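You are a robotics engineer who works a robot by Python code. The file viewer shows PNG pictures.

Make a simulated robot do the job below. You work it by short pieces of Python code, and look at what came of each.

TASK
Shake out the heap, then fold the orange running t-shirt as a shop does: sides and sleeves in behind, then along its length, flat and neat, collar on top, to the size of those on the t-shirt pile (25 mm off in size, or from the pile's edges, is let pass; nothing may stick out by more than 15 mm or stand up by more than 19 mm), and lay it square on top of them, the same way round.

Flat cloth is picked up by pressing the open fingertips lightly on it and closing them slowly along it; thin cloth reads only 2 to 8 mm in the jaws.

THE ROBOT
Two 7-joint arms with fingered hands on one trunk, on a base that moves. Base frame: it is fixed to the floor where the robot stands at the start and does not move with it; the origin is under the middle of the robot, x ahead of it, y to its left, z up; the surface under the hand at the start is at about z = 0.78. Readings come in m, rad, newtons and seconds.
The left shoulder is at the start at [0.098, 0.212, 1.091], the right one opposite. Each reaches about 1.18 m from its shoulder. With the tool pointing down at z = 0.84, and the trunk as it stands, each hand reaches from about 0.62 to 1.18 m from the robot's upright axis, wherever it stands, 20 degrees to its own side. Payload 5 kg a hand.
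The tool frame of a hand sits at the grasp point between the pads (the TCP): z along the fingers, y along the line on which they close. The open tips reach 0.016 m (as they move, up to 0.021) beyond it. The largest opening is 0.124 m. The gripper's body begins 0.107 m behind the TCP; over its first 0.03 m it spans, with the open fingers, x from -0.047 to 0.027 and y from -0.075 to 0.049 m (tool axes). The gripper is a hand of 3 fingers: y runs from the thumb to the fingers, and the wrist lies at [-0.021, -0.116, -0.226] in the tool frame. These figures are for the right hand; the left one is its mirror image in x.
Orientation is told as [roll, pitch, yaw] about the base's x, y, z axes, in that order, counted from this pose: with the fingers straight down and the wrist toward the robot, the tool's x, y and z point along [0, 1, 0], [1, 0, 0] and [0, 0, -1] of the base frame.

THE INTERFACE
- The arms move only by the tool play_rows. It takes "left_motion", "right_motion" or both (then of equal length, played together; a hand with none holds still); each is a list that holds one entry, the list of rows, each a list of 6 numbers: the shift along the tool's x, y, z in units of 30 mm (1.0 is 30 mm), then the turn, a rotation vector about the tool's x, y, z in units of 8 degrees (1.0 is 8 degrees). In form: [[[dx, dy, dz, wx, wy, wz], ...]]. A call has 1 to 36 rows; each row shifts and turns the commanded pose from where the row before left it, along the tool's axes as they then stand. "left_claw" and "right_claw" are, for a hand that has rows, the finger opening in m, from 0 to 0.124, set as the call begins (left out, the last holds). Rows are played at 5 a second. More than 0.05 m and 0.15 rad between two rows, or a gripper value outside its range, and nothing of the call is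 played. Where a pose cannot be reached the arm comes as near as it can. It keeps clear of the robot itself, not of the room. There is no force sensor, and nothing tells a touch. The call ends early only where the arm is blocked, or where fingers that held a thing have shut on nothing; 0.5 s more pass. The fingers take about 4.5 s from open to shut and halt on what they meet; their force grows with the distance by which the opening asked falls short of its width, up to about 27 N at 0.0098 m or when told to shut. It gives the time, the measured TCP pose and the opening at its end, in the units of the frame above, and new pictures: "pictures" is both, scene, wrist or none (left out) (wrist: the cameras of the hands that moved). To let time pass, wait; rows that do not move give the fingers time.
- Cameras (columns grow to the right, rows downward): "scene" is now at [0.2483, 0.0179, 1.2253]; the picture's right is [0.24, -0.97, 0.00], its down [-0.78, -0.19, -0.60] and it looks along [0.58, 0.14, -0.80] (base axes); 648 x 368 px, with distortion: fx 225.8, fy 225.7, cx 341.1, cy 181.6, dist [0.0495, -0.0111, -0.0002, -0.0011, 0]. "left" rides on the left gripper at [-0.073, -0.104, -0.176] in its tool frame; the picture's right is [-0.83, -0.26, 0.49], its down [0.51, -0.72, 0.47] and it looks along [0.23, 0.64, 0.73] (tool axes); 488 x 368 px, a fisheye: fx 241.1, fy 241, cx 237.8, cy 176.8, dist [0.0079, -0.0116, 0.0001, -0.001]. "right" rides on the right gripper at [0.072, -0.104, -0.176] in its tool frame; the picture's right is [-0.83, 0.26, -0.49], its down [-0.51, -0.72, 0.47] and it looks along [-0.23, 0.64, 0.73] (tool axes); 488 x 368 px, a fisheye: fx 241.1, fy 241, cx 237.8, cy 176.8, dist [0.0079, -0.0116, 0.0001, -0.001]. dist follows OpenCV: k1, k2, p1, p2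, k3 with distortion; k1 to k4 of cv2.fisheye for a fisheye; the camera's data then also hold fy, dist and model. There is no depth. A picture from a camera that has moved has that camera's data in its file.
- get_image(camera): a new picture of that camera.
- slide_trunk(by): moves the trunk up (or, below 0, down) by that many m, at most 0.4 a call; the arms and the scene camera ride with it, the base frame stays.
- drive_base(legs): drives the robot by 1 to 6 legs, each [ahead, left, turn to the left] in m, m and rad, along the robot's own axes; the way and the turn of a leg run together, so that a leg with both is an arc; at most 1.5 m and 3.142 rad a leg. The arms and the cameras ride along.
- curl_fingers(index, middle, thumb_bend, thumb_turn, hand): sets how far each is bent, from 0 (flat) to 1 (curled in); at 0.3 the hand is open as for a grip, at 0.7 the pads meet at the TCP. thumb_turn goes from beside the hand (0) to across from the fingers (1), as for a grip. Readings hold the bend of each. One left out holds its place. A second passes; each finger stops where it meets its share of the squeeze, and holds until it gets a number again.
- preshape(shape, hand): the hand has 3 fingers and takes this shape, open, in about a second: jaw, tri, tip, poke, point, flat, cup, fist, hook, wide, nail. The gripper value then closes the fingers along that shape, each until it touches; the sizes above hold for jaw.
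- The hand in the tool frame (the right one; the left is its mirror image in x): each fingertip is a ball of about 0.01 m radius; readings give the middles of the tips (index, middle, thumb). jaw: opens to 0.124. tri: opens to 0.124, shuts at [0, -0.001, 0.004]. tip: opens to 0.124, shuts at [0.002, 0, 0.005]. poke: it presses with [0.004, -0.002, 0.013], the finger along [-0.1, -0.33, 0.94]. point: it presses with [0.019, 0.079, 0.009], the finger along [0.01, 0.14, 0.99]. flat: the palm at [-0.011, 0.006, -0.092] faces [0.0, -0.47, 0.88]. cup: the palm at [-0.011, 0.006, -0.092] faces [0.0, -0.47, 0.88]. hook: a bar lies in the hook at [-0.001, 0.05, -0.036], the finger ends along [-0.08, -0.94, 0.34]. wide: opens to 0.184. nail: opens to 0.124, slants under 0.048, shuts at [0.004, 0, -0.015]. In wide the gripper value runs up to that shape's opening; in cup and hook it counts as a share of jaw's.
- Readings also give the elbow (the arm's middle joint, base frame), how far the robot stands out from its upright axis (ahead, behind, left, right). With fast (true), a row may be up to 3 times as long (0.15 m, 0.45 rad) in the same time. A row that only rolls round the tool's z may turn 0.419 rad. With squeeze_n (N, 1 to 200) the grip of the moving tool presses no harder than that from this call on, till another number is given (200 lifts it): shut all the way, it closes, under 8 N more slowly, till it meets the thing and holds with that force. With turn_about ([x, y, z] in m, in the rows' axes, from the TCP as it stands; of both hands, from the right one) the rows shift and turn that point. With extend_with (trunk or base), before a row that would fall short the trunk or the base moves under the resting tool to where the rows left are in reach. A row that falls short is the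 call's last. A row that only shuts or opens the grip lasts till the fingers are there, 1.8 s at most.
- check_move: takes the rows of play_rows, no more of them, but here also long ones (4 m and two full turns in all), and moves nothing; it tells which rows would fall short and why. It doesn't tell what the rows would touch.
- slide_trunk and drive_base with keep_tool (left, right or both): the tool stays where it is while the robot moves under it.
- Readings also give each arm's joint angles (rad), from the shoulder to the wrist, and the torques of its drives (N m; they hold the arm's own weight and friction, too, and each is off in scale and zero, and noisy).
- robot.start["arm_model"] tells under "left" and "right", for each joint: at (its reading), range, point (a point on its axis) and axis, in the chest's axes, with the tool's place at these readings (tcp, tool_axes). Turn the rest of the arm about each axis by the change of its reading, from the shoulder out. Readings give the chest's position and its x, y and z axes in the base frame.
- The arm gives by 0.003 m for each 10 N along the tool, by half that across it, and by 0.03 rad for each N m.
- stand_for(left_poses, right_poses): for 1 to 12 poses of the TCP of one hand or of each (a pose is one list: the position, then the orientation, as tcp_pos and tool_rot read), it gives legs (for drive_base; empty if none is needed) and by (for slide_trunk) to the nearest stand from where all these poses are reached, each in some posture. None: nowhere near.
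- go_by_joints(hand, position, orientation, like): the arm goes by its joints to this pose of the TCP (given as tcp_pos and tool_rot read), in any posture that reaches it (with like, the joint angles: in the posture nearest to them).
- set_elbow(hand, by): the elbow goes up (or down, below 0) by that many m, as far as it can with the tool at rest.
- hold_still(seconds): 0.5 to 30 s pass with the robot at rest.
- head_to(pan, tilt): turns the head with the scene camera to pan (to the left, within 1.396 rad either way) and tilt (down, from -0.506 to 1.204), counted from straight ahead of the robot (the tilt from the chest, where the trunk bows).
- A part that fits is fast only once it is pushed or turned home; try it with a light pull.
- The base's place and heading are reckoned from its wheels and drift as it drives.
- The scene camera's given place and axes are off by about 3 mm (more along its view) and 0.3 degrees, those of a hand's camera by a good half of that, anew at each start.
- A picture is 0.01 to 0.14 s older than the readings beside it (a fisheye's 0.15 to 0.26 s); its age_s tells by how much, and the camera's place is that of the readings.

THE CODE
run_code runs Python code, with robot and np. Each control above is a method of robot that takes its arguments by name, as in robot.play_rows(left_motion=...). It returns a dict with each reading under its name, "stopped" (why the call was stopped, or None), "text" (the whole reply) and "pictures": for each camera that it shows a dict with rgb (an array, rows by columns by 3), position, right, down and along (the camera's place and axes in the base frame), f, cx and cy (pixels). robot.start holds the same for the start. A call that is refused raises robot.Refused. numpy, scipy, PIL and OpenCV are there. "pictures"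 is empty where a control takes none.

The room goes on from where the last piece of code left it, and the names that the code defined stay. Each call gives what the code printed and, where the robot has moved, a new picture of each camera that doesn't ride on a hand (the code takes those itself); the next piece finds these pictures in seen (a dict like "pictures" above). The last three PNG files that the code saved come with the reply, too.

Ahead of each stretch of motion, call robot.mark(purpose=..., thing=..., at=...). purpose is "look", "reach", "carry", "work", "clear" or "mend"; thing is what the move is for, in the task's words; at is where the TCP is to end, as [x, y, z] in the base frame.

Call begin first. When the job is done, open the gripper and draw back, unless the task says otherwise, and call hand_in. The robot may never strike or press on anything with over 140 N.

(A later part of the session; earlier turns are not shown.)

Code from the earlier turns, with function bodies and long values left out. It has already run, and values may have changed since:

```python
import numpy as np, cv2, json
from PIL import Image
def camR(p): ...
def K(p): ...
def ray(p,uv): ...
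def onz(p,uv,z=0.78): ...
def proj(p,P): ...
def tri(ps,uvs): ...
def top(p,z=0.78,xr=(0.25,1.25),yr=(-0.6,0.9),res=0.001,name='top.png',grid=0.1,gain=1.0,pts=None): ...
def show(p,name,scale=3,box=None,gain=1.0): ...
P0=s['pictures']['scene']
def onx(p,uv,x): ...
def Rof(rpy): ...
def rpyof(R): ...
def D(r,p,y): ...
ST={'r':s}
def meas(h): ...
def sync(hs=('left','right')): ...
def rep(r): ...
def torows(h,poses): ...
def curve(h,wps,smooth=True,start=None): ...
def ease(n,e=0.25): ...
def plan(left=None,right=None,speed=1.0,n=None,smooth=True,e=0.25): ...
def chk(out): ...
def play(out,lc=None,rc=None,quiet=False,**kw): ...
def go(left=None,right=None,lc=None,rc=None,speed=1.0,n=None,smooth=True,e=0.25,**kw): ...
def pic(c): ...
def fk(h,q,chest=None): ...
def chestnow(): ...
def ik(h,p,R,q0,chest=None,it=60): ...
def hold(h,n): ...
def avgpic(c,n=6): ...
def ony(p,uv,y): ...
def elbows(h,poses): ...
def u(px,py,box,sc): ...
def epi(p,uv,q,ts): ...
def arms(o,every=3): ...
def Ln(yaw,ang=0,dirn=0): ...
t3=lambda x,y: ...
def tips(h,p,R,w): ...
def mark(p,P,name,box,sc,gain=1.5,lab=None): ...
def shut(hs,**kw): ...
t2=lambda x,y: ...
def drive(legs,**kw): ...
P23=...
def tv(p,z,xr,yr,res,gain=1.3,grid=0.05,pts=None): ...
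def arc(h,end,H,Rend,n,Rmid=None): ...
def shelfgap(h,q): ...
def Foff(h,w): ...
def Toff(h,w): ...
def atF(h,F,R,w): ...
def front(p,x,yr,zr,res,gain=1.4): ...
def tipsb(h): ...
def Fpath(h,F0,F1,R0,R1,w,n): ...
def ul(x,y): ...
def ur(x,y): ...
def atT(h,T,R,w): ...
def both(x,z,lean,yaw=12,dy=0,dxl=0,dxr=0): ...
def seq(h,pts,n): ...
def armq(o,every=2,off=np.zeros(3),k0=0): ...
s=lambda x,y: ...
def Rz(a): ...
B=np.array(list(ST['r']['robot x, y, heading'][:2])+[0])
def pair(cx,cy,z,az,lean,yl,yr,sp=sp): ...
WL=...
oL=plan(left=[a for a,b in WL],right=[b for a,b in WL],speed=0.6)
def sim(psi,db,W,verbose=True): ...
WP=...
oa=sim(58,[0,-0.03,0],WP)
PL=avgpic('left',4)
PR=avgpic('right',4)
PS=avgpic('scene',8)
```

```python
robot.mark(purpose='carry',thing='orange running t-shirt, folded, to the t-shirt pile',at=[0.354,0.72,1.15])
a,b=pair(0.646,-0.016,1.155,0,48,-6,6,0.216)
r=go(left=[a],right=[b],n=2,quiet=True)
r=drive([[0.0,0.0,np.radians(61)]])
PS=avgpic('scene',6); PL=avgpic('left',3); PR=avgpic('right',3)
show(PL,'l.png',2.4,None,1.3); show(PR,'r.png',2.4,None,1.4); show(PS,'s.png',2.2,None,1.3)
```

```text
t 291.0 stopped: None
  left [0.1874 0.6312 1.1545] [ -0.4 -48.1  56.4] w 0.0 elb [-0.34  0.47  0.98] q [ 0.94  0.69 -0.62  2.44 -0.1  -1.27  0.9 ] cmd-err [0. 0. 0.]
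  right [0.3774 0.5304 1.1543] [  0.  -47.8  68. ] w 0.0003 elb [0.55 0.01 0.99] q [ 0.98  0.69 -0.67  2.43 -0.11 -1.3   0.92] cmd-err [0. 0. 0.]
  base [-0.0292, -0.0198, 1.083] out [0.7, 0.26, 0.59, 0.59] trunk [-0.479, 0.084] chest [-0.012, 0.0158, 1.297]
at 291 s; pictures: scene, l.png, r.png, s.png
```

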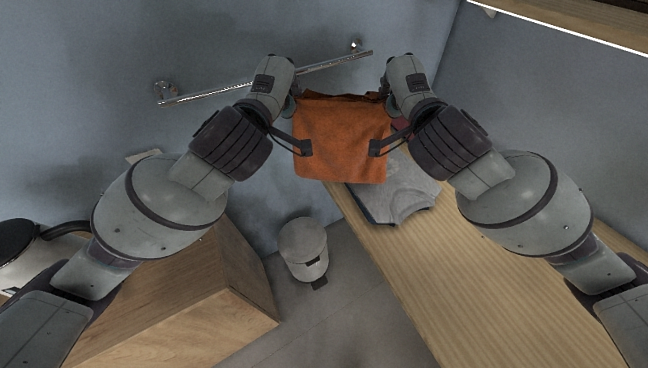

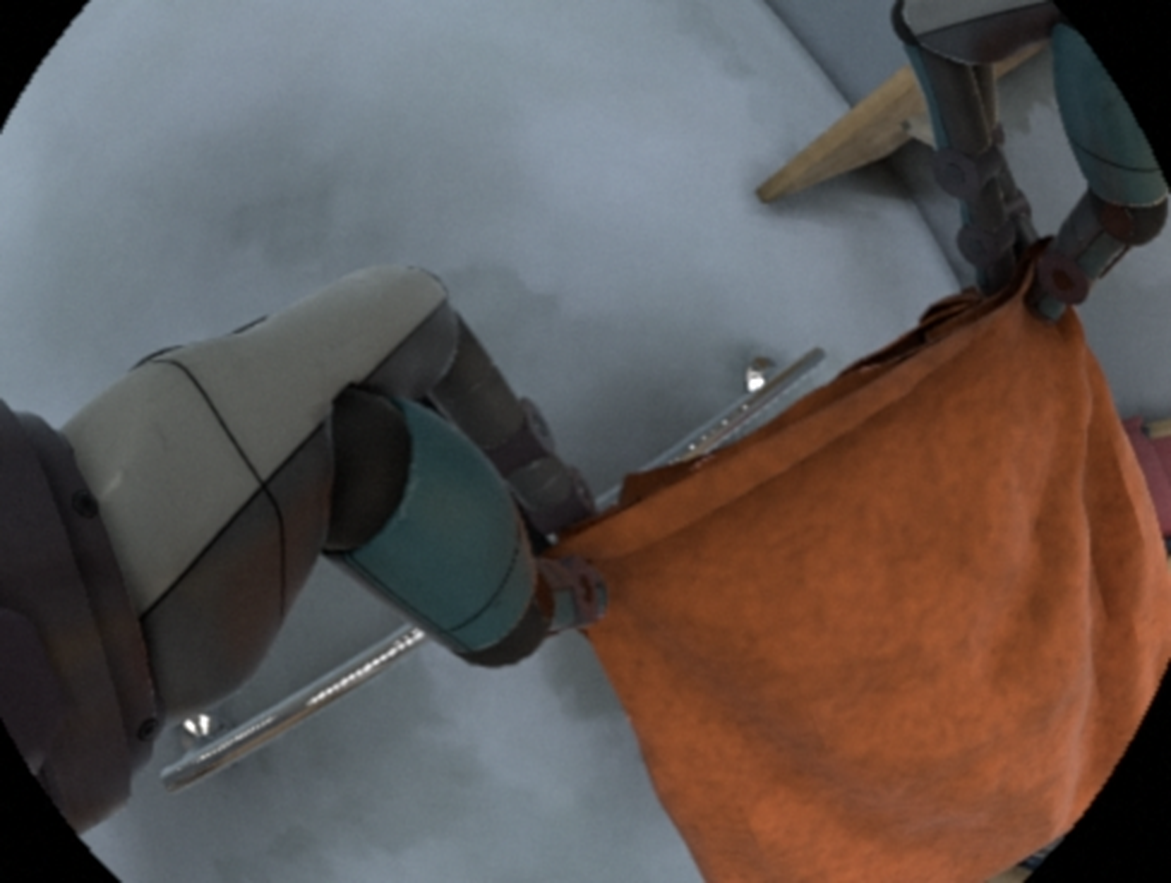

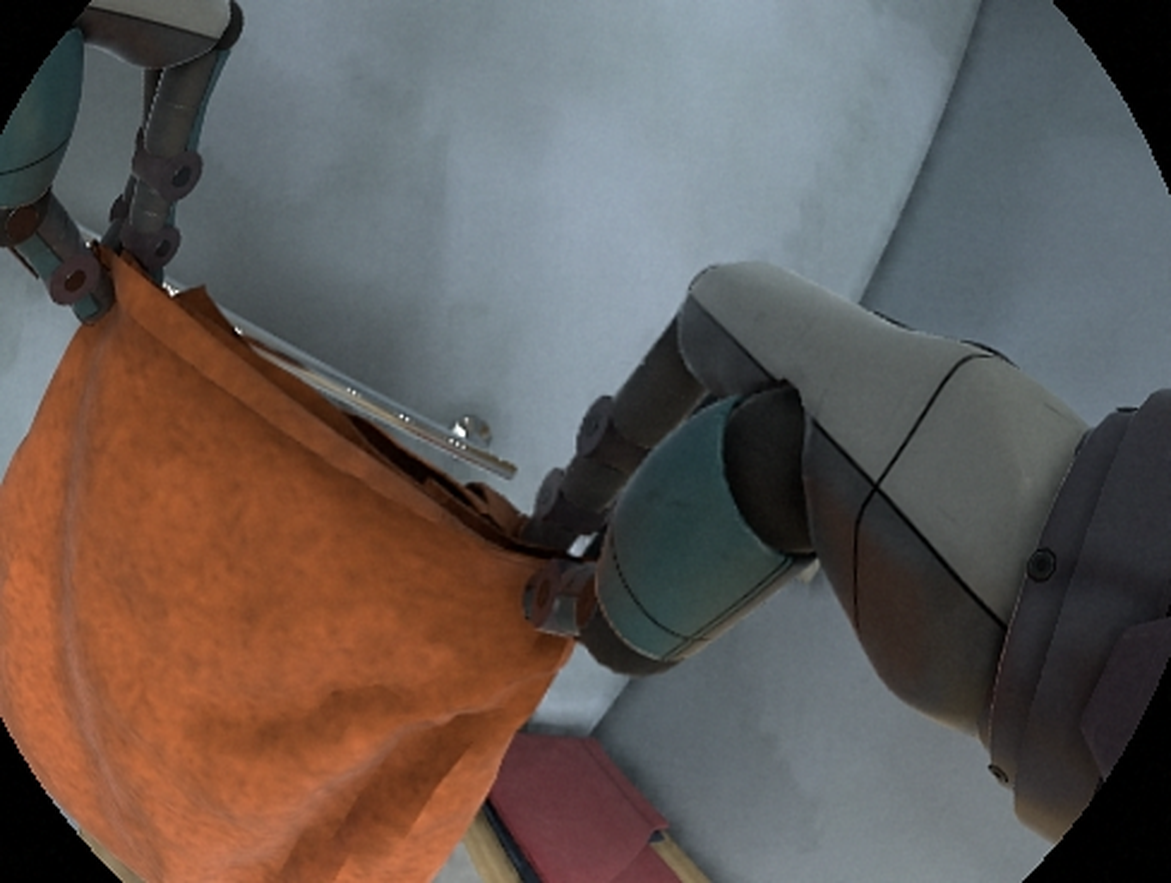

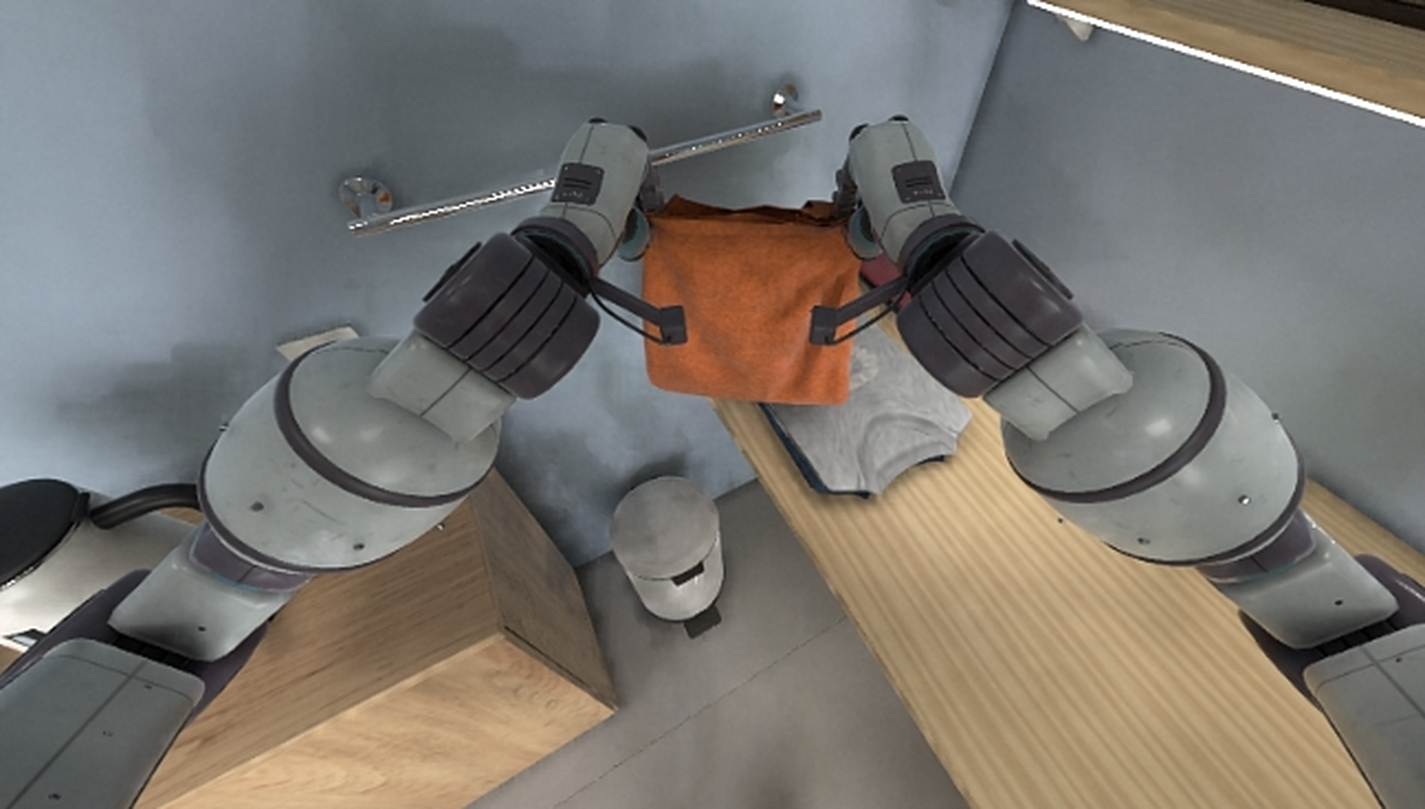

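```python
PS=avgpic('scene',10); PSa=PS
print('rail far end',tri([PS,PL,PR],[(820/2.2,115/2.2),(822/2.4,352/2.4),(515/2.4,472/2.4)]))
print('rail near end',tri([PS,PL],[(350/2.2,230/2.2),(163/2.4,780/2.4)]))
Image.fromarray(np.hstack([tv(PS,0.803,(0.22,0.66),(0.3,0.78),0.0007,1.5,0.02),tv(P0,0.803,(0.22,0.66),(0.3,0.78),0.0007,1.3,0.02)])).save('top.png')
print('kettle',onz(PS,[(15/2.2,525/2.2),(90/2.2,510/2.2)],0.98).round(3),onz(PS,[(195/2.2,495/2.2)],0.95).round(3))
print('table edge',onz(PS,[(712/2.2,400/2.2),(835/2.2,590/2.2),(975/2.2,805/2.2)],0.757).round(3))
```

```text
rail far end (array([0.5095, 0.7847, 1.128 ]), [0.00183533769880021, 0.0017805392543359664, 0.00021454927772183332])
rail near end (array([-0.0884,  0.7675,  1.1321]), [0.00394015178462204, 0.0039401517846219085])
kettle [[-0.452  0.662  0.98 ]
 [-0.395  0.649  0.98 ]] [[-0.335  0.653  0.95 ]]
table edge [[0.254 0.658 0.757]
 [0.261 0.286 0.757]
 [0.267 0.038 0.757]]
at 294 s; pictures: top.png
```

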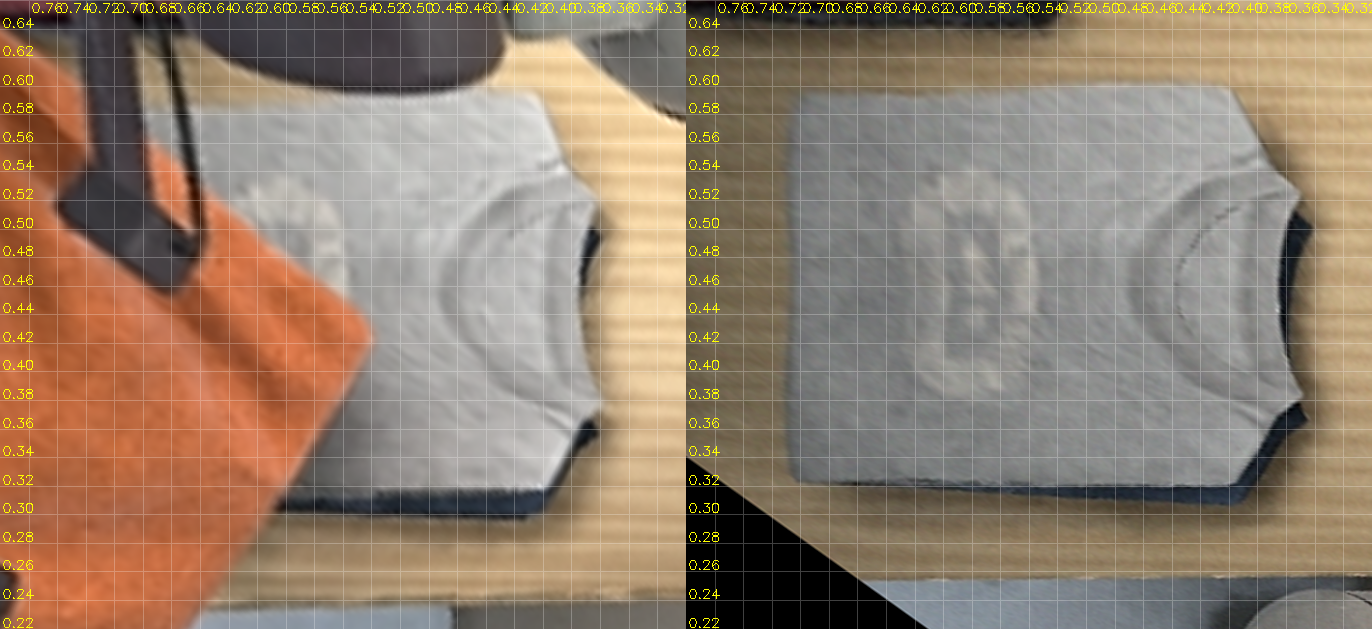

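```python
sp=0.216
def armsg(o,every=2):
    qs={h:np.array(ST['r'][h+'_joint angles']) for h in o}; n=len(next(iter(o.values()))); mn=1
    for i in range(n):
        line='%2d'%i
        for h in o:
            p_,R_=o[h][i]; qs[h],e=ik(h,np.array(p_),R_,qs[h]); P=fk(h,qs[h])[2]; sg=shelfgap(h,qs[h]); mn=min(mn,sg)
            line+=' | %s wr%s el%s q%s e%.3f sh%.2f'%(h[0],P[5].round(2),P[3].round(2),qs[h].round(1),e,sg)
        if i%every==0 or i==n-1: print(line)
    return mn
W1=[pair(0.37,0.665,1.155,78,48,70,80,sp),pair(0.443,0.722,1.15,91.7,47,82,90,sp)]
o=plan(left=[a for a,b in W1],right=[b for a,b in W1],speed=0.55)
W2=[pair(0.444,0.70,1.09,91.7,44,82,90,sp),pair(0.449,0.57,0.96,91.7,36,82,91,sp),pair(0.454,0.435,0.835,91.7,25,84,92,sp),pair(0.456,0.34,0.83,91.7,15,84,92,sp)]
oa={h:list(o[h])+seq(h,[o[h][-1]]+[w_[k] for w_ in W2],4) for k,h in enumerate(['left','right'])}
c=chk(oa); mn=armsg(oa,3)
if 'every row' in c['text'] and mn>0.03:
    robot.mark(purpose='carry',thing='orange running t-shirt, folded, to the t-shirt pile',at=list(W1[-1][0][0]))
    r=play(o)
    PS=avgpic('scene',6); PL=avgpic('left',3); PR=avgpic('right',3)
    show(PL,'l.png',2.4,None,1.3); show(PR,'r.png',2.4,None,1.4); show(PS,'s.png',5,(280,30,540,260),1.4)
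```

```text
CHECK 30 rows: every row is in reach
left fingertips at the last pose, as now bent (base frame): [[0.355, 0.337, 0.827], [0.333, 0.338, 0.826], [0.344, 0.317, 0.822]]
right fingertips at the last pose, as now bent (base frame): [[0.555, 0.341, 0.827], [0.58, 0.343, 0.827], [0.565, 0.323, 0.822]]
 0 | l wr[0.04 0.44 1.22] el[-0.33  0.47  0.98] q[ 1.   0.7 -0.6  2.4 -0.1 -1.3  0.9] e0.000 sh0.56 | r wr[0.31 0.3  1.22] el[0.55 0.01 0.99] q[ 1.   0.7 -0.7  2.4 -0.1 -1.3  0.9] e0.000 sh0.20
 3 | l wr[0.09 0.45 1.22] el[-0.27  0.48  0.97] q[ 1.   0.6 -0.7  2.3 -0.2 -1.4  0.9] e0.000 sh0.51 | r wr[0.37 0.34 1.22] el[0.57 0.   1.01] q[ 1.   0.7 -0.6  2.3  0.  -1.1  0.9] e0.000 sh0.16
 6 | l wr[0.15 0.46 1.22] el[-0.21  0.48  0.96] q[ 1.1  0.4 -0.7  2.2 -0.3 -1.4  0.9] e0.000 sh0.45 | r wr[0.44 0.39 1.22] el[0.59 0.01 1.04] q[ 1.1  0.8 -0.7  2.1  0.2 -0.8  0.8] e0.000 sh0.12
 9 | l wr[0.21 0.47 1.22] el[-0.15  0.48  0.97] q[ 1.1  0.3 -0.8  2.1 -0.5 -1.5  0.9] e0.000 sh0.39 | r wr[0.51 0.43 1.22] el[0.6  0.03 1.07] q[ 1.2  0.8 -0.7  1.9  0.4 -0.6  0.7] e0.000 sh0.07
12 | l wr[0.27 0.48 1.22] el[-0.1   0.48  0.97] q[ 1.2  0.2 -0.8  1.9 -0.6 -1.6  0.9] e0.000 sh0.33 | r wr[0.56 0.48 1.22] el[0.62 0.05 1.12] q[ 1.4  0.8 -0.9  1.7  0.7 -0.4  0.5] e0.000 sh0.03
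15 | l wr[0.28 0.47 1.2 ] el[-0.1   0.47  0.96] q[ 1.1  0.2 -0.8  1.9 -0.6 -1.6  1. ] e0.000 sh0.33 | r wr[0.57 0.47 1.2 ] el[0.62 0.04 1.12] q[ 1.4  0.8 -0.9  1.7  0.7 -0.4  0.5] e0.000 sh0.04
18 | l wr[0.28 0.43 1.15] el[-0.1   0.44  0.93] q[ 1.1  0.2 -0.9  1.9 -0.6 -1.6  1. ] e0.000 sh0.34 | r wr[0.58 0.43 1.15] el[ 0.62 -0.    1.11] q[ 1.3  0.9 -0.9  1.7  0.7 -0.4  0.5] e0.000 sh0.08
21 | l wr[0.29 0.35 1.07] el[-0.11  0.38  0.88] q[ 0.9  0.2 -1.   2.  -0.7 -1.7  1.1] e0.000 sh0.37 | r wr[0.58 0.35 1.07] el[ 0.63 -0.09  1.11] q[ 1.1  1.1 -0.9  1.8  0.6 -0.3  0.6] e0.000 sh0.11
24 | l wr[0.3  0.26 1.01] el[-0.11  0.3   0.85] q[ 0.8  0.1 -1.1  1.9 -0.8 -1.8  1.2] e0.000 sh0.39 | r wr[0.59 0.27 1.01] el[ 0.63 -0.16  1.13] q[ 0.9  1.2 -1.   1.9  0.6 -0.2  0.6] e0.000 sh0.08
27 | l wr[0.31 0.2  1.  ] el[-0.1   0.25  0.83] q[ 0.7  0.  -1.1  1.9 -0.8 -1.9  1.2] e0.000 sh0.39 | r wr[0.59 0.21 1.  ] el[ 0.63 -0.2   1.17] q[ 0.9  1.3 -1.   2.   0.7 -0.3  0.5] e0.000 sh0.04
29 | l wr[0.31 0.17 1.02] el[-0.09  0.22  0.83] q[ 0.6 -0.  -1.1  2.  -0.8 -1.9  1.2] e0.000 sh0.38 | r wr[0.59 0.17 1.02] el[ 0.63 -0.23  1.21] q[ 0.9  1.4 -1.1  2.   0.8 -0.3  0.5] e0.000 sh0.01
at 297 s; pictures: scene
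```

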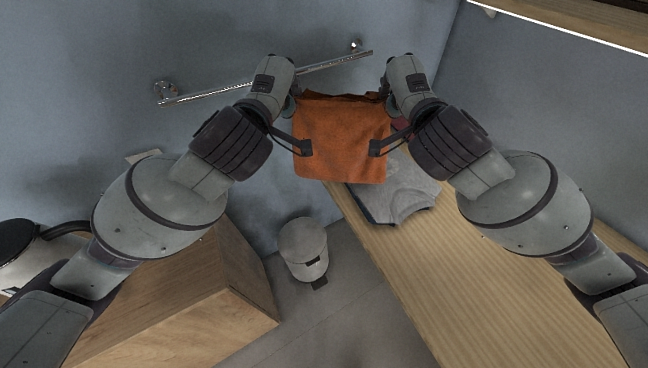

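```python
robot.mark(purpose='carry',thing='orange running t-shirt, folded, to the t-shirt pile',at=[0.335,0.719,1.15])
r=robot.set_elbow(hand='right',by=-0.06); ST['r']=r; print(r['right_elbow'],r['stopped'])
W1=[pair(0.37,0.665,1.155,78,48,70,79,sp),pair(0.443,0.722,1.15,91.7,48,81,88,sp)]
o=plan(left=[a for a,b in W1],right=[b for a,b in W1],speed=0.55)
W2=[pair(0.444,0.70,1.09,91.7,44,81,88,sp),pair(0.449,0.57,0.96,91.7,36,80,89,sp),pair(0.454,0.435,0.835,91.7,25,80,90,sp),pair(0.456,0.34,0.83,91.7,15,80,90,sp)]
oa={h:list(o[h])+seq(h,[o[h][-1]]+[w_[k] for w_ in W2],4) for k,h in enumerate(['left','right'])}
c=chk(oa); mn=armsg(oa,3)
if 'every row' in c['text'] and mn>0.035:
    r=play(o)
    PS=avgpic('scene',6); PL=avgpic('left',3); PR=avgpic('right',3)
    show(PL,'l.png',2.4,None,1.3); show(PR,'r.png',2.4,None,1.4); show(PS,'s.png',5,(280,30,540,260),1.4)
```

```text
[0.4819, 0.017, 0.923] None
CHECK 30 rows: every row is in reach
left fingertips at the last pose, as now bent (base frame): [[0.355, 0.337, 0.827], [0.333, 0.34, 0.827], [0.343, 0.318, 0.822]]
right fingertips at the last pose, as now bent (base frame): [[0.555, 0.342, 0.827], [0.58, 0.343, 0.827], [0.564, 0.323, 0.822]]
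 0 | l wr[0.04 0.44 1.22] el[-0.33  0.47  0.98] q[ 1.   0.7 -0.6  2.4 -0.1 -1.3  0.9] e0.000 sh0.56 | r wr[0.31 0.3  1.22] el[0.49 0.02 0.93] q[ 0.9  0.5 -0.5  2.4 -0.1 -1.2  0.7] e0.000 sh0.24
 3 | l wr[0.09 0.45 1.22] el[-0.27  0.48  0.97] q[ 1.   0.6 -0.7  2.3 -0.2 -1.4  0.9] e0.000 sh0.51 | r wr[0.37 0.34 1.22] el[0.51 0.02 0.95] q[ 0.9  0.6 -0.5  2.3  0.1 -1.1  0.7] e0.000 sh0.20
 6 | l wr[0.15 0.46 1.22] el[-0.21  0.48  0.96] q[ 1.1  0.4 -0.7  2.2 -0.3 -1.4  0.9] e0.000 sh0.45 | r wr[0.43 0.39 1.22] el[0.54 0.03 0.98] q[ 1.   0.6 -0.5  2.1  0.2 -0.9  0.6] e0.000 sh0.15
 9 | l wr[0.21 0.47 1.22] el[-0.15  0.48  0.97] q[ 1.1  0.3 -0.8  2.1 -0.5 -1.5  0.9] e0.000 sh0.39 | r wr[0.5  0.43 1.22] el[0.56 0.04 1.02] q[ 1.1  0.7 -0.5  1.9  0.4 -0.7  0.5] e0.000 sh0.10
12 | l wr[0.27 0.48 1.22] el[-0.1   0.48  0.97] q[ 1.2  0.2 -0.8  1.9 -0.6 -1.6  0.9] e0.000 sh0.34 | r wr[0.56 0.47 1.22] el[0.58 0.06 1.06] q[ 1.2  0.7 -0.6  1.7  0.7 -0.5  0.3] e0.000 sh0.06
15 | l wr[0.28 0.47 1.19] el[-0.1   0.47  0.96] q[ 1.1  0.2 -0.8  1.9 -0.6 -1.6  1. ] e0.000 sh0.33 | r wr[0.56 0.47 1.19] el[0.59 0.05 1.06] q[ 1.2  0.7 -0.7  1.7  0.7 -0.5  0.3] e0.000 sh0.07
18 | l wr[0.28 0.43 1.15] el[-0.11  0.44  0.93] q[ 1.1  0.2 -0.9  2.  -0.6 -1.6  1. ] e0.000 sh0.34 | r wr[0.57 0.43 1.15] el[0.59 0.   1.05] q[ 1.1  0.8 -0.7  1.7  0.7 -0.5  0.3] e0.000 sh0.10
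21 | l wr[0.28 0.35 1.07] el[-0.12  0.38  0.88] q[ 0.9  0.2 -1.   2.  -0.7 -1.7  1.1] e0.000 sh0.37 | r wr[0.57 0.35 1.07] el[ 0.6  -0.09  1.05] q[ 0.9  1.  -0.7  1.9  0.7 -0.4  0.4] e0.000 sh0.14
24 | l wr[0.29 0.26 1.01] el[-0.12  0.31  0.85] q[ 0.8  0.1 -1.1  2.  -0.7 -1.7  1.1] e0.000 sh0.40 | r wr[0.58 0.26 1.01] el[ 0.6  -0.17  1.08] q[ 0.7  1.1 -0.7  1.9  0.7 -0.3  0.4] e0.000 sh0.14
27 | l wr[0.29 0.2  1.  ] el[-0.11  0.26  0.83] q[ 0.7  0.  -1.1  2.  -0.7 -1.8  1.2] e0.000 sh0.40 | r wr[0.58 0.2  1.  ] el[ 0.61 -0.22  1.13] q[ 0.6  1.3 -0.7  2.   0.8 -0.3  0.4] e0.000 sh0.09
29 | l wr[0.3  0.17 1.02] el[-0.1   0.23  0.83] q[ 0.6 -0.  -1.1  2.  -0.7 -1.9  1.1] e0.000 sh0.39 | r wr[0.59 0.17 1.02] el[ 0.62 -0.24  1.17] q[ 0.6  1.4 -0.7  2.   0.8 -0.4  0.4] e0.000 sh0.04
t 302.3 stopped: None
  left [0.3352 0.7182 1.1496] [  0.2 -47.8  80.8] w 0.0 elb [-0.1   0.48  0.98] q [ 1.18  0.22 -0.81  1.92 -0.57 -1.56  0.94] cmd-err [ 0.2 -0.6 -0.4]
  right [0.5504 0.7251 1.1497] [ -0.1 -48.   88.1] w 0.0002 elb [0.58 0.06 1.06] q [ 1.24  0.7  -0.66  1.67  0.71 -0.51  0.3 ] cmd-err [-0.6 -0.1 -0.3]
  base [-0.0292, -0.0198, 1.083] out [0.96, 0.26, 0.38, 0.6] trunk [-0.479, 0.084] chest [-0.0117, 0.0156, 1.2973]
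at 303 s; pictures: scene, l.png, r.png, s.png
```

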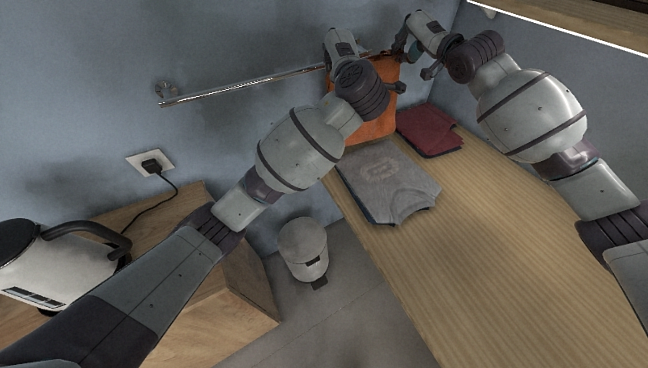

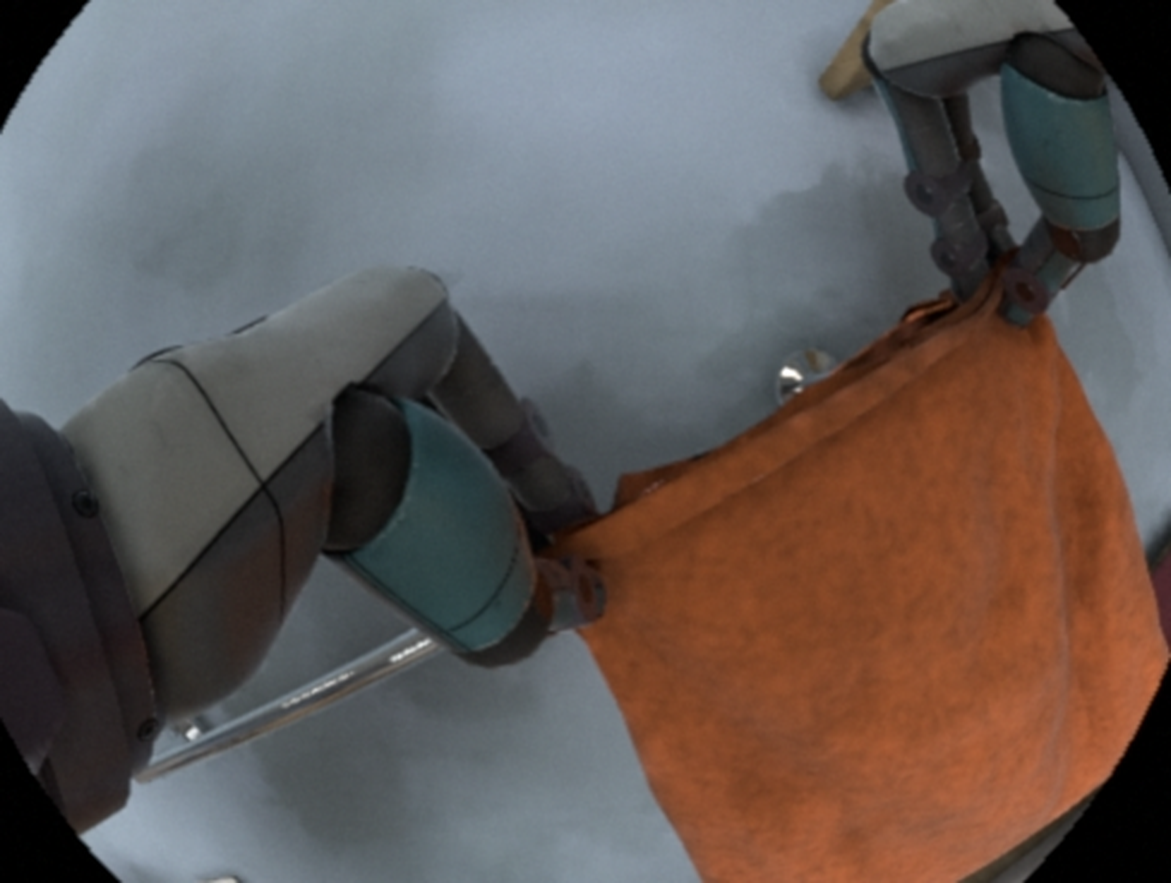

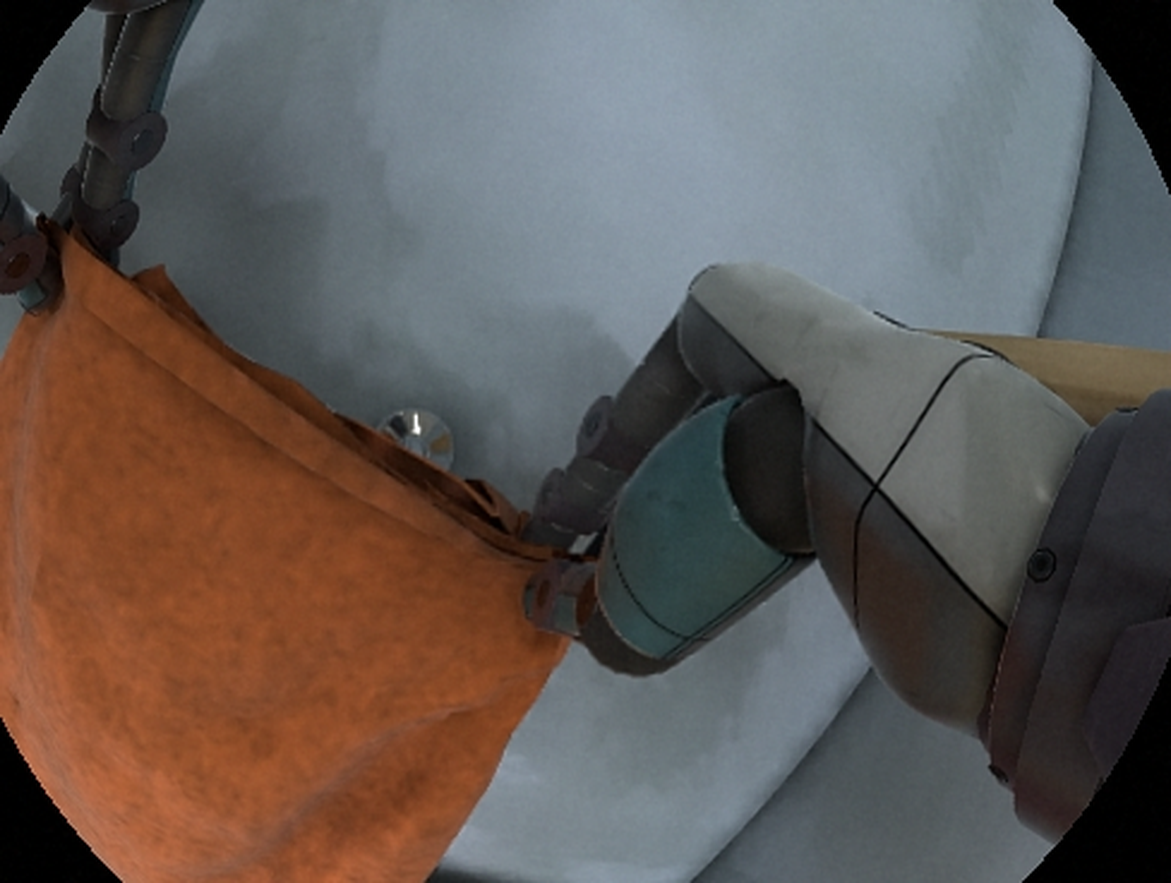

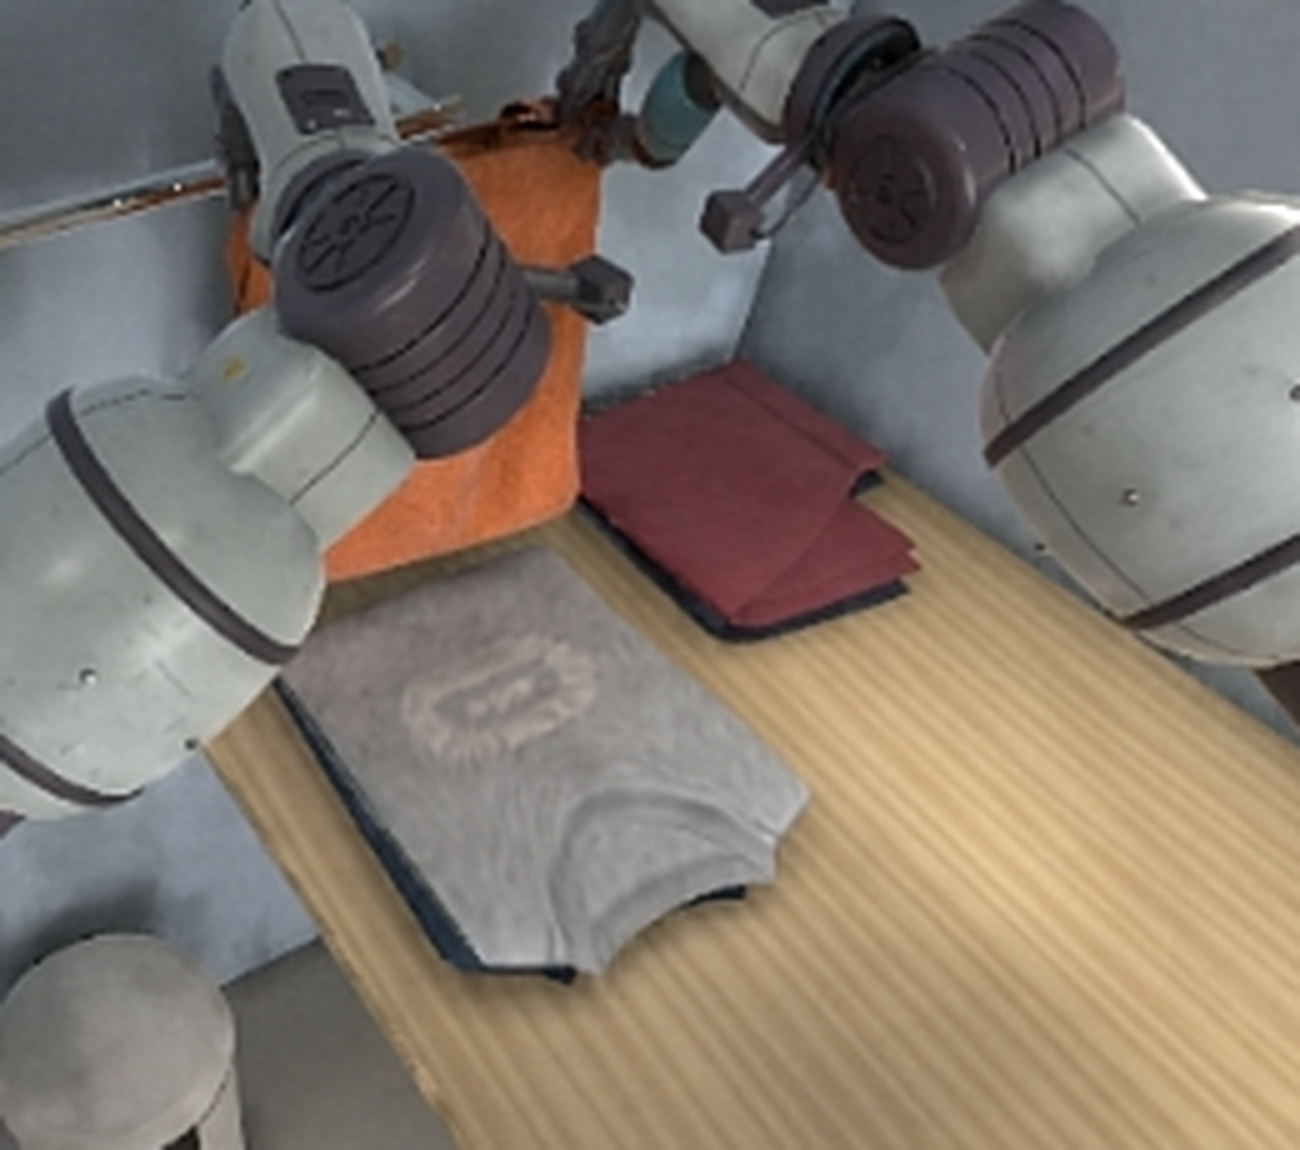

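```python
PS=avgpic('scene',12); PL=avgpic('left',6); PR=avgpic('right',6); PSb=PS
print(PS['position'],PL['position'],PR['position'])
sS=lambda x,y:(280+x/5,30+y/5)
print('far bottom corner',tri([PS,PL],[sS(573,508),(1112/2.4,775/2.4)]))
print('belly bottom',tri([PS,PL],[sS(455,548),(1045/2.4,822/2.4)]))
for y in (0.70,0.72,0.74): print(y,ony(PS,[sS(573,508),sS(455,548),sS(330,582)],y).round(3).tolist(), ony(PL,[(1112/2.4,775/2.4),(1045/2.4,822/2.4),(970/2.4,875/2.4)],y).round(3).tolist())
def side(p,y,xr,zr,res,gain=1.5):
    xs=np.arange(xr[0],xr[1],res); zs=np.arange(zr[1],zr[0],-res)
    Z,X=np.meshgrid(zs,xs,indexing='ij')
    uv=proj(p,np.stack([X.ravel(),np.full(Z.size,y),Z.ravel()],1)).astype(np.float32)
    o=cv2.remap(p['rgb'].astype(np.float32),uv[:,0].reshape(Z.shape),uv[:,1].reshape(Z.shape),cv2.INTER_CUBIC)
    o=np.clip(o*gain,0,255).astype(np.uint8); g=o.copy()
    for z in np.arange(np.ceil(zr[0]/0.02)*0.02,zr[1],0.02):
        rr=int(round((zr[1]-z)/res)); cv2.line(g,(0,rr),(o.shape[1],rr),(255,255,255),1)
    for x in np.arange(np.ceil(xr[0]/0.02)*0.02,xr[1],0.02):
        c=int(round((x-xr[0])/res)); cv2.line(g,(c,0),(c,o.shape[0]),(255,255,255),1)
    o=cv2.addWeighted(o,0.8,g,0.2,0)
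    for z in np.arange(np.ceil(zr[0]/0.02)*0.02,zr[1],0.02): cv2.putText(o,'%.2f'%z,(2,int(round((zr[1]-z)/res))-2),0,0.4,(255,255,0),1)
    for x in np.arange(np.ceil(xr[0]/0.04)*0.04,xr[1],0.04): cv2.putText(o,'%.2f'%x,(int(round((x-xr[0])/res))+2,12),0,0.4,(255,255,0),1)
    return o
Image.fromarray(np.hstack([side(q_,0.72,(0.26,0.64),(0.78,1.2),0.0008) for q_ in (PS,PL,PR)])).save('f.png')
Image.fromarray(tv(PS,0.803,(0.26,0.66),(0.3,0.8),0.0005,1.5,0.02)).save('top.png')
```

```text
[0.0585 0.1471 1.4418] [0.3756 0.5085 1.1912] [0.4722 0.5263 1.1904]
far bottom corner (array([0.494 , 0.6216, 0.9456]), [0.022598292978249956, 0.022598292978249956])
belly bottom (array([0.4752, 0.694 , 0.8546]), [0.005716356044878525, 0.005716356044878326])
0.7 [[0.602, 0.7, 0.837], [0.487, 0.7, 0.842], [0.373, 0.7, 0.855]] [[0.529, 0.7, 0.836], [0.473, 0.7, 0.853], [0.419, 0.7, 0.858]]
0.72 [[0.622, 0.72, 0.816], [0.502, 0.72, 0.82], [0.385, 0.72, 0.834]] [[0.545, 0.72, 0.799], [0.483, 0.72, 0.818], [0.423, 0.72, 0.823]]
0.74 [[0.642, 0.74, 0.794], [0.518, 0.74, 0.799], [0.396, 0.74, 0.813]] [[0.561, 0.74, 0.761], [0.493, 0.74, 0.782], [0.428, 0.74, 0.788]]
at 303 s; pictures: f.png, top.png
```

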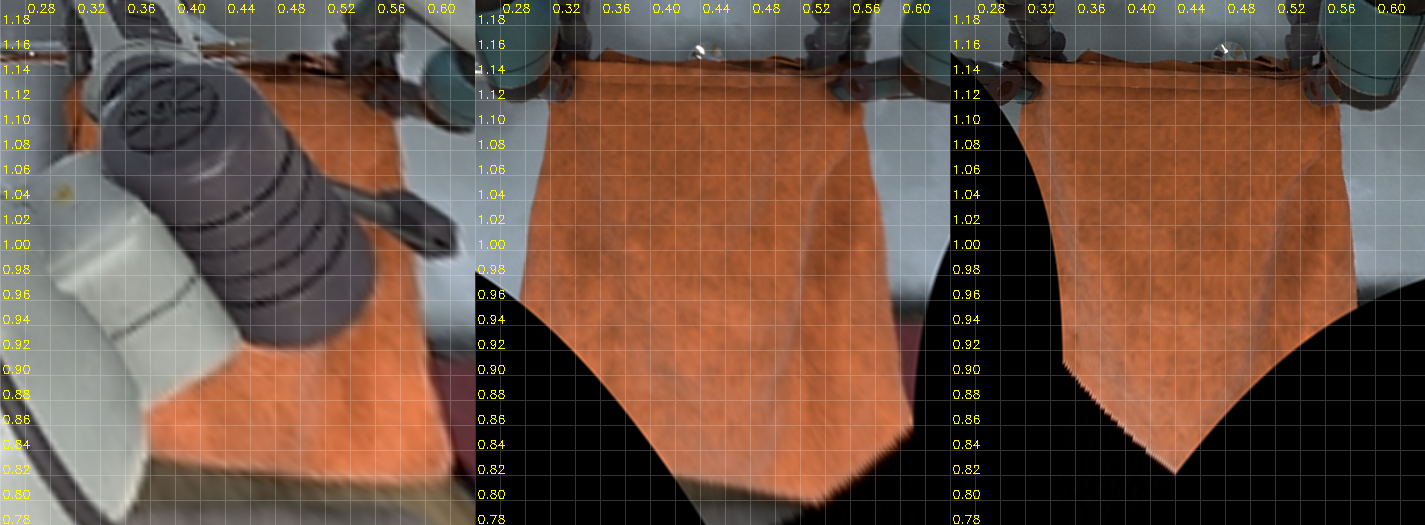

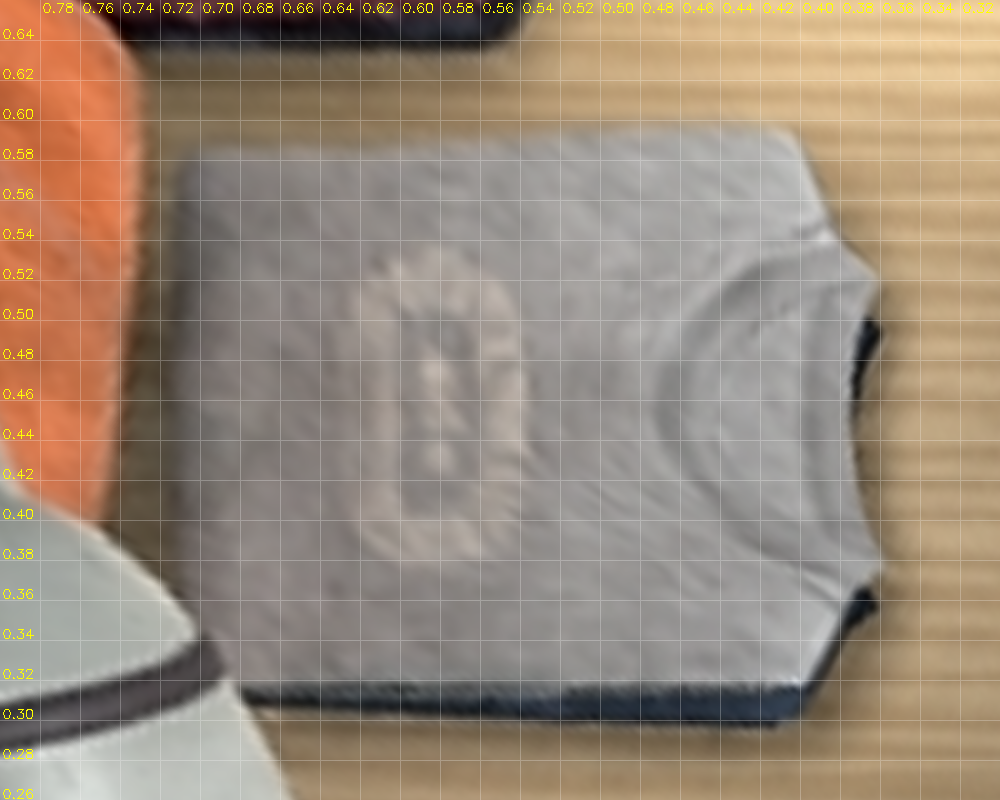

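```python
robot.mark(purpose='carry',thing='orange running t-shirt, folded: lay it on the t-shirt pile',at=[0.345,0.63,1.02])
W1=[pair(0.451,0.734,1.128,98,47,84,91,sp),pair(0.451,0.731,1.105,98,45,84,91,sp),pair(0.451,0.695,1.068,96.5,42,83,91,sp),pair(0.452,0.645,1.025,95,39,82,90,sp)]
o=plan(left=[a for a,b in W1],right=[b for a,b in W1],n=16)
print(np.round([(a[0]+b[0])/2 for a,b in zip(o['left'],o['right'])],3))
c=chk(o); mn=armsg(o,4)
if 'every row' in c['text'] and mn>0.03:
    r=play(o)
    PS=avgpic('scene',6); PL=avgpic('left',3); PR=avgpic('right',3)
    show(PL,'l.png',2.4,None,1.3); show(PR,'r.png',2.4,None,1.4); show(PS,'s.png',5,(280,30,540,260),1.4)
```

```text
[[0.445 0.725 1.147]
 [0.448 0.729 1.141]
 [0.451 0.733 1.132]
 [0.451 0.734 1.121]
 [0.451 0.732 1.108]
 [0.451 0.728 1.098]
 [0.451 0.72  1.088]
 [0.451 0.71  1.08 ]
 [0.451 0.699 1.072]
 [0.451 0.69  1.063]
 [0.451 0.681 1.055]
 [0.451 0.671 1.047]
 [0.452 0.662 1.038]
 [0.452 0.654 1.032]
 [0.452 0.648 1.027]
 [0.452 0.645 1.025]]
CHECK 16 rows: every row is in reach
left fingertips at the last pose, as now bent (base frame): [[0.352, 0.637, 1.023], [0.33, 0.64, 1.022], [0.341, 0.622, 1.01]]
right fingertips at the last pose, as now bent (base frame): [[0.551, 0.654, 1.021], [0.576, 0.655, 1.022], [0.56, 0.64, 1.009]]
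 0 | l wr[0.28 0.48 1.21] el[-0.09  0.48  0.97] q[ 1.2  0.2 -0.8  1.9 -0.6 -1.6  0.9] e0.000 sh0.33 | r wr[0.57 0.49 1.21] el[0.59 0.07 1.06] q[ 1.3  0.7 -0.7  1.7  0.7 -0.5  0.3] e0.000 sh0.06
 4 | l wr[0.3  0.48 1.18] el[-0.09  0.47  0.96] q[ 1.1  0.2 -0.8  1.9 -0.6 -1.6  1. ] e0.000 sh0.32 | r wr[0.58 0.51 1.19] el[0.59 0.08 1.08] q[ 1.3  0.7 -0.8  1.6  0.9 -0.4  0.2] e0.000 sh0.06
 8 | l wr[0.29 0.45 1.16] el[-0.09  0.45  0.94] q[ 1.1  0.2 -0.9  1.9 -0.6 -1.6  1. ] e0.000 sh0.33 | r wr[0.58 0.48 1.16] el[0.6  0.04 1.07] q[ 1.2  0.8 -0.8  1.6  0.9 -0.4  0.2] e0.000 sh0.08
12 | l wr[0.29 0.42 1.14] el[-0.1   0.43  0.92] q[ 1.   0.2 -0.9  1.9 -0.6 -1.6  1. ] e0.000 sh0.34 | r wr[0.58 0.44 1.14] el[0.6  0.   1.06] q[ 1.2  0.8 -0.8  1.7  0.8 -0.5  0.2] e0.000 sh0.10
15 | l wr[0.29 0.41 1.13] el[-0.1   0.42  0.92] q[ 1.   0.2 -0.9  1.9 -0.6 -1.7  1. ] e0.000 sh0.34 | r wr[0.58 0.42 1.13] el[ 0.6  -0.01  1.06] q[ 1.1  0.8 -0.7  1.7  0.8 -0.5  0.3] e0.000 sh0.11
t 306.4 stopped: None
  left [0.3443 0.6348 1.0252] [  0.1 -38.9  82. ] w 0.0 elb [-0.1   0.42  0.92] q [ 1.02  0.17 -0.9   1.95 -0.64 -1.66  1.01] cmd-err [-0.1 -0.8  0.2]
  right [0.5592 0.6542 1.0253] [ -0.2 -39.1  90.1] w 0.0002 elb [ 0.6  -0.02  1.06] q [ 1.12  0.84 -0.73  1.74  0.81 -0.46  0.26] cmd-err [-0.4 -0.2  0.3]
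  base [-0.0292, -0.0198, 1.083] out [0.9, 0.26, 0.35, 0.65] trunk [-0.479, 0.084] chest [-0.0116, 0.0153, 1.2972]
at 307 s; pictures: scene, l.png, r.png, s.png
```

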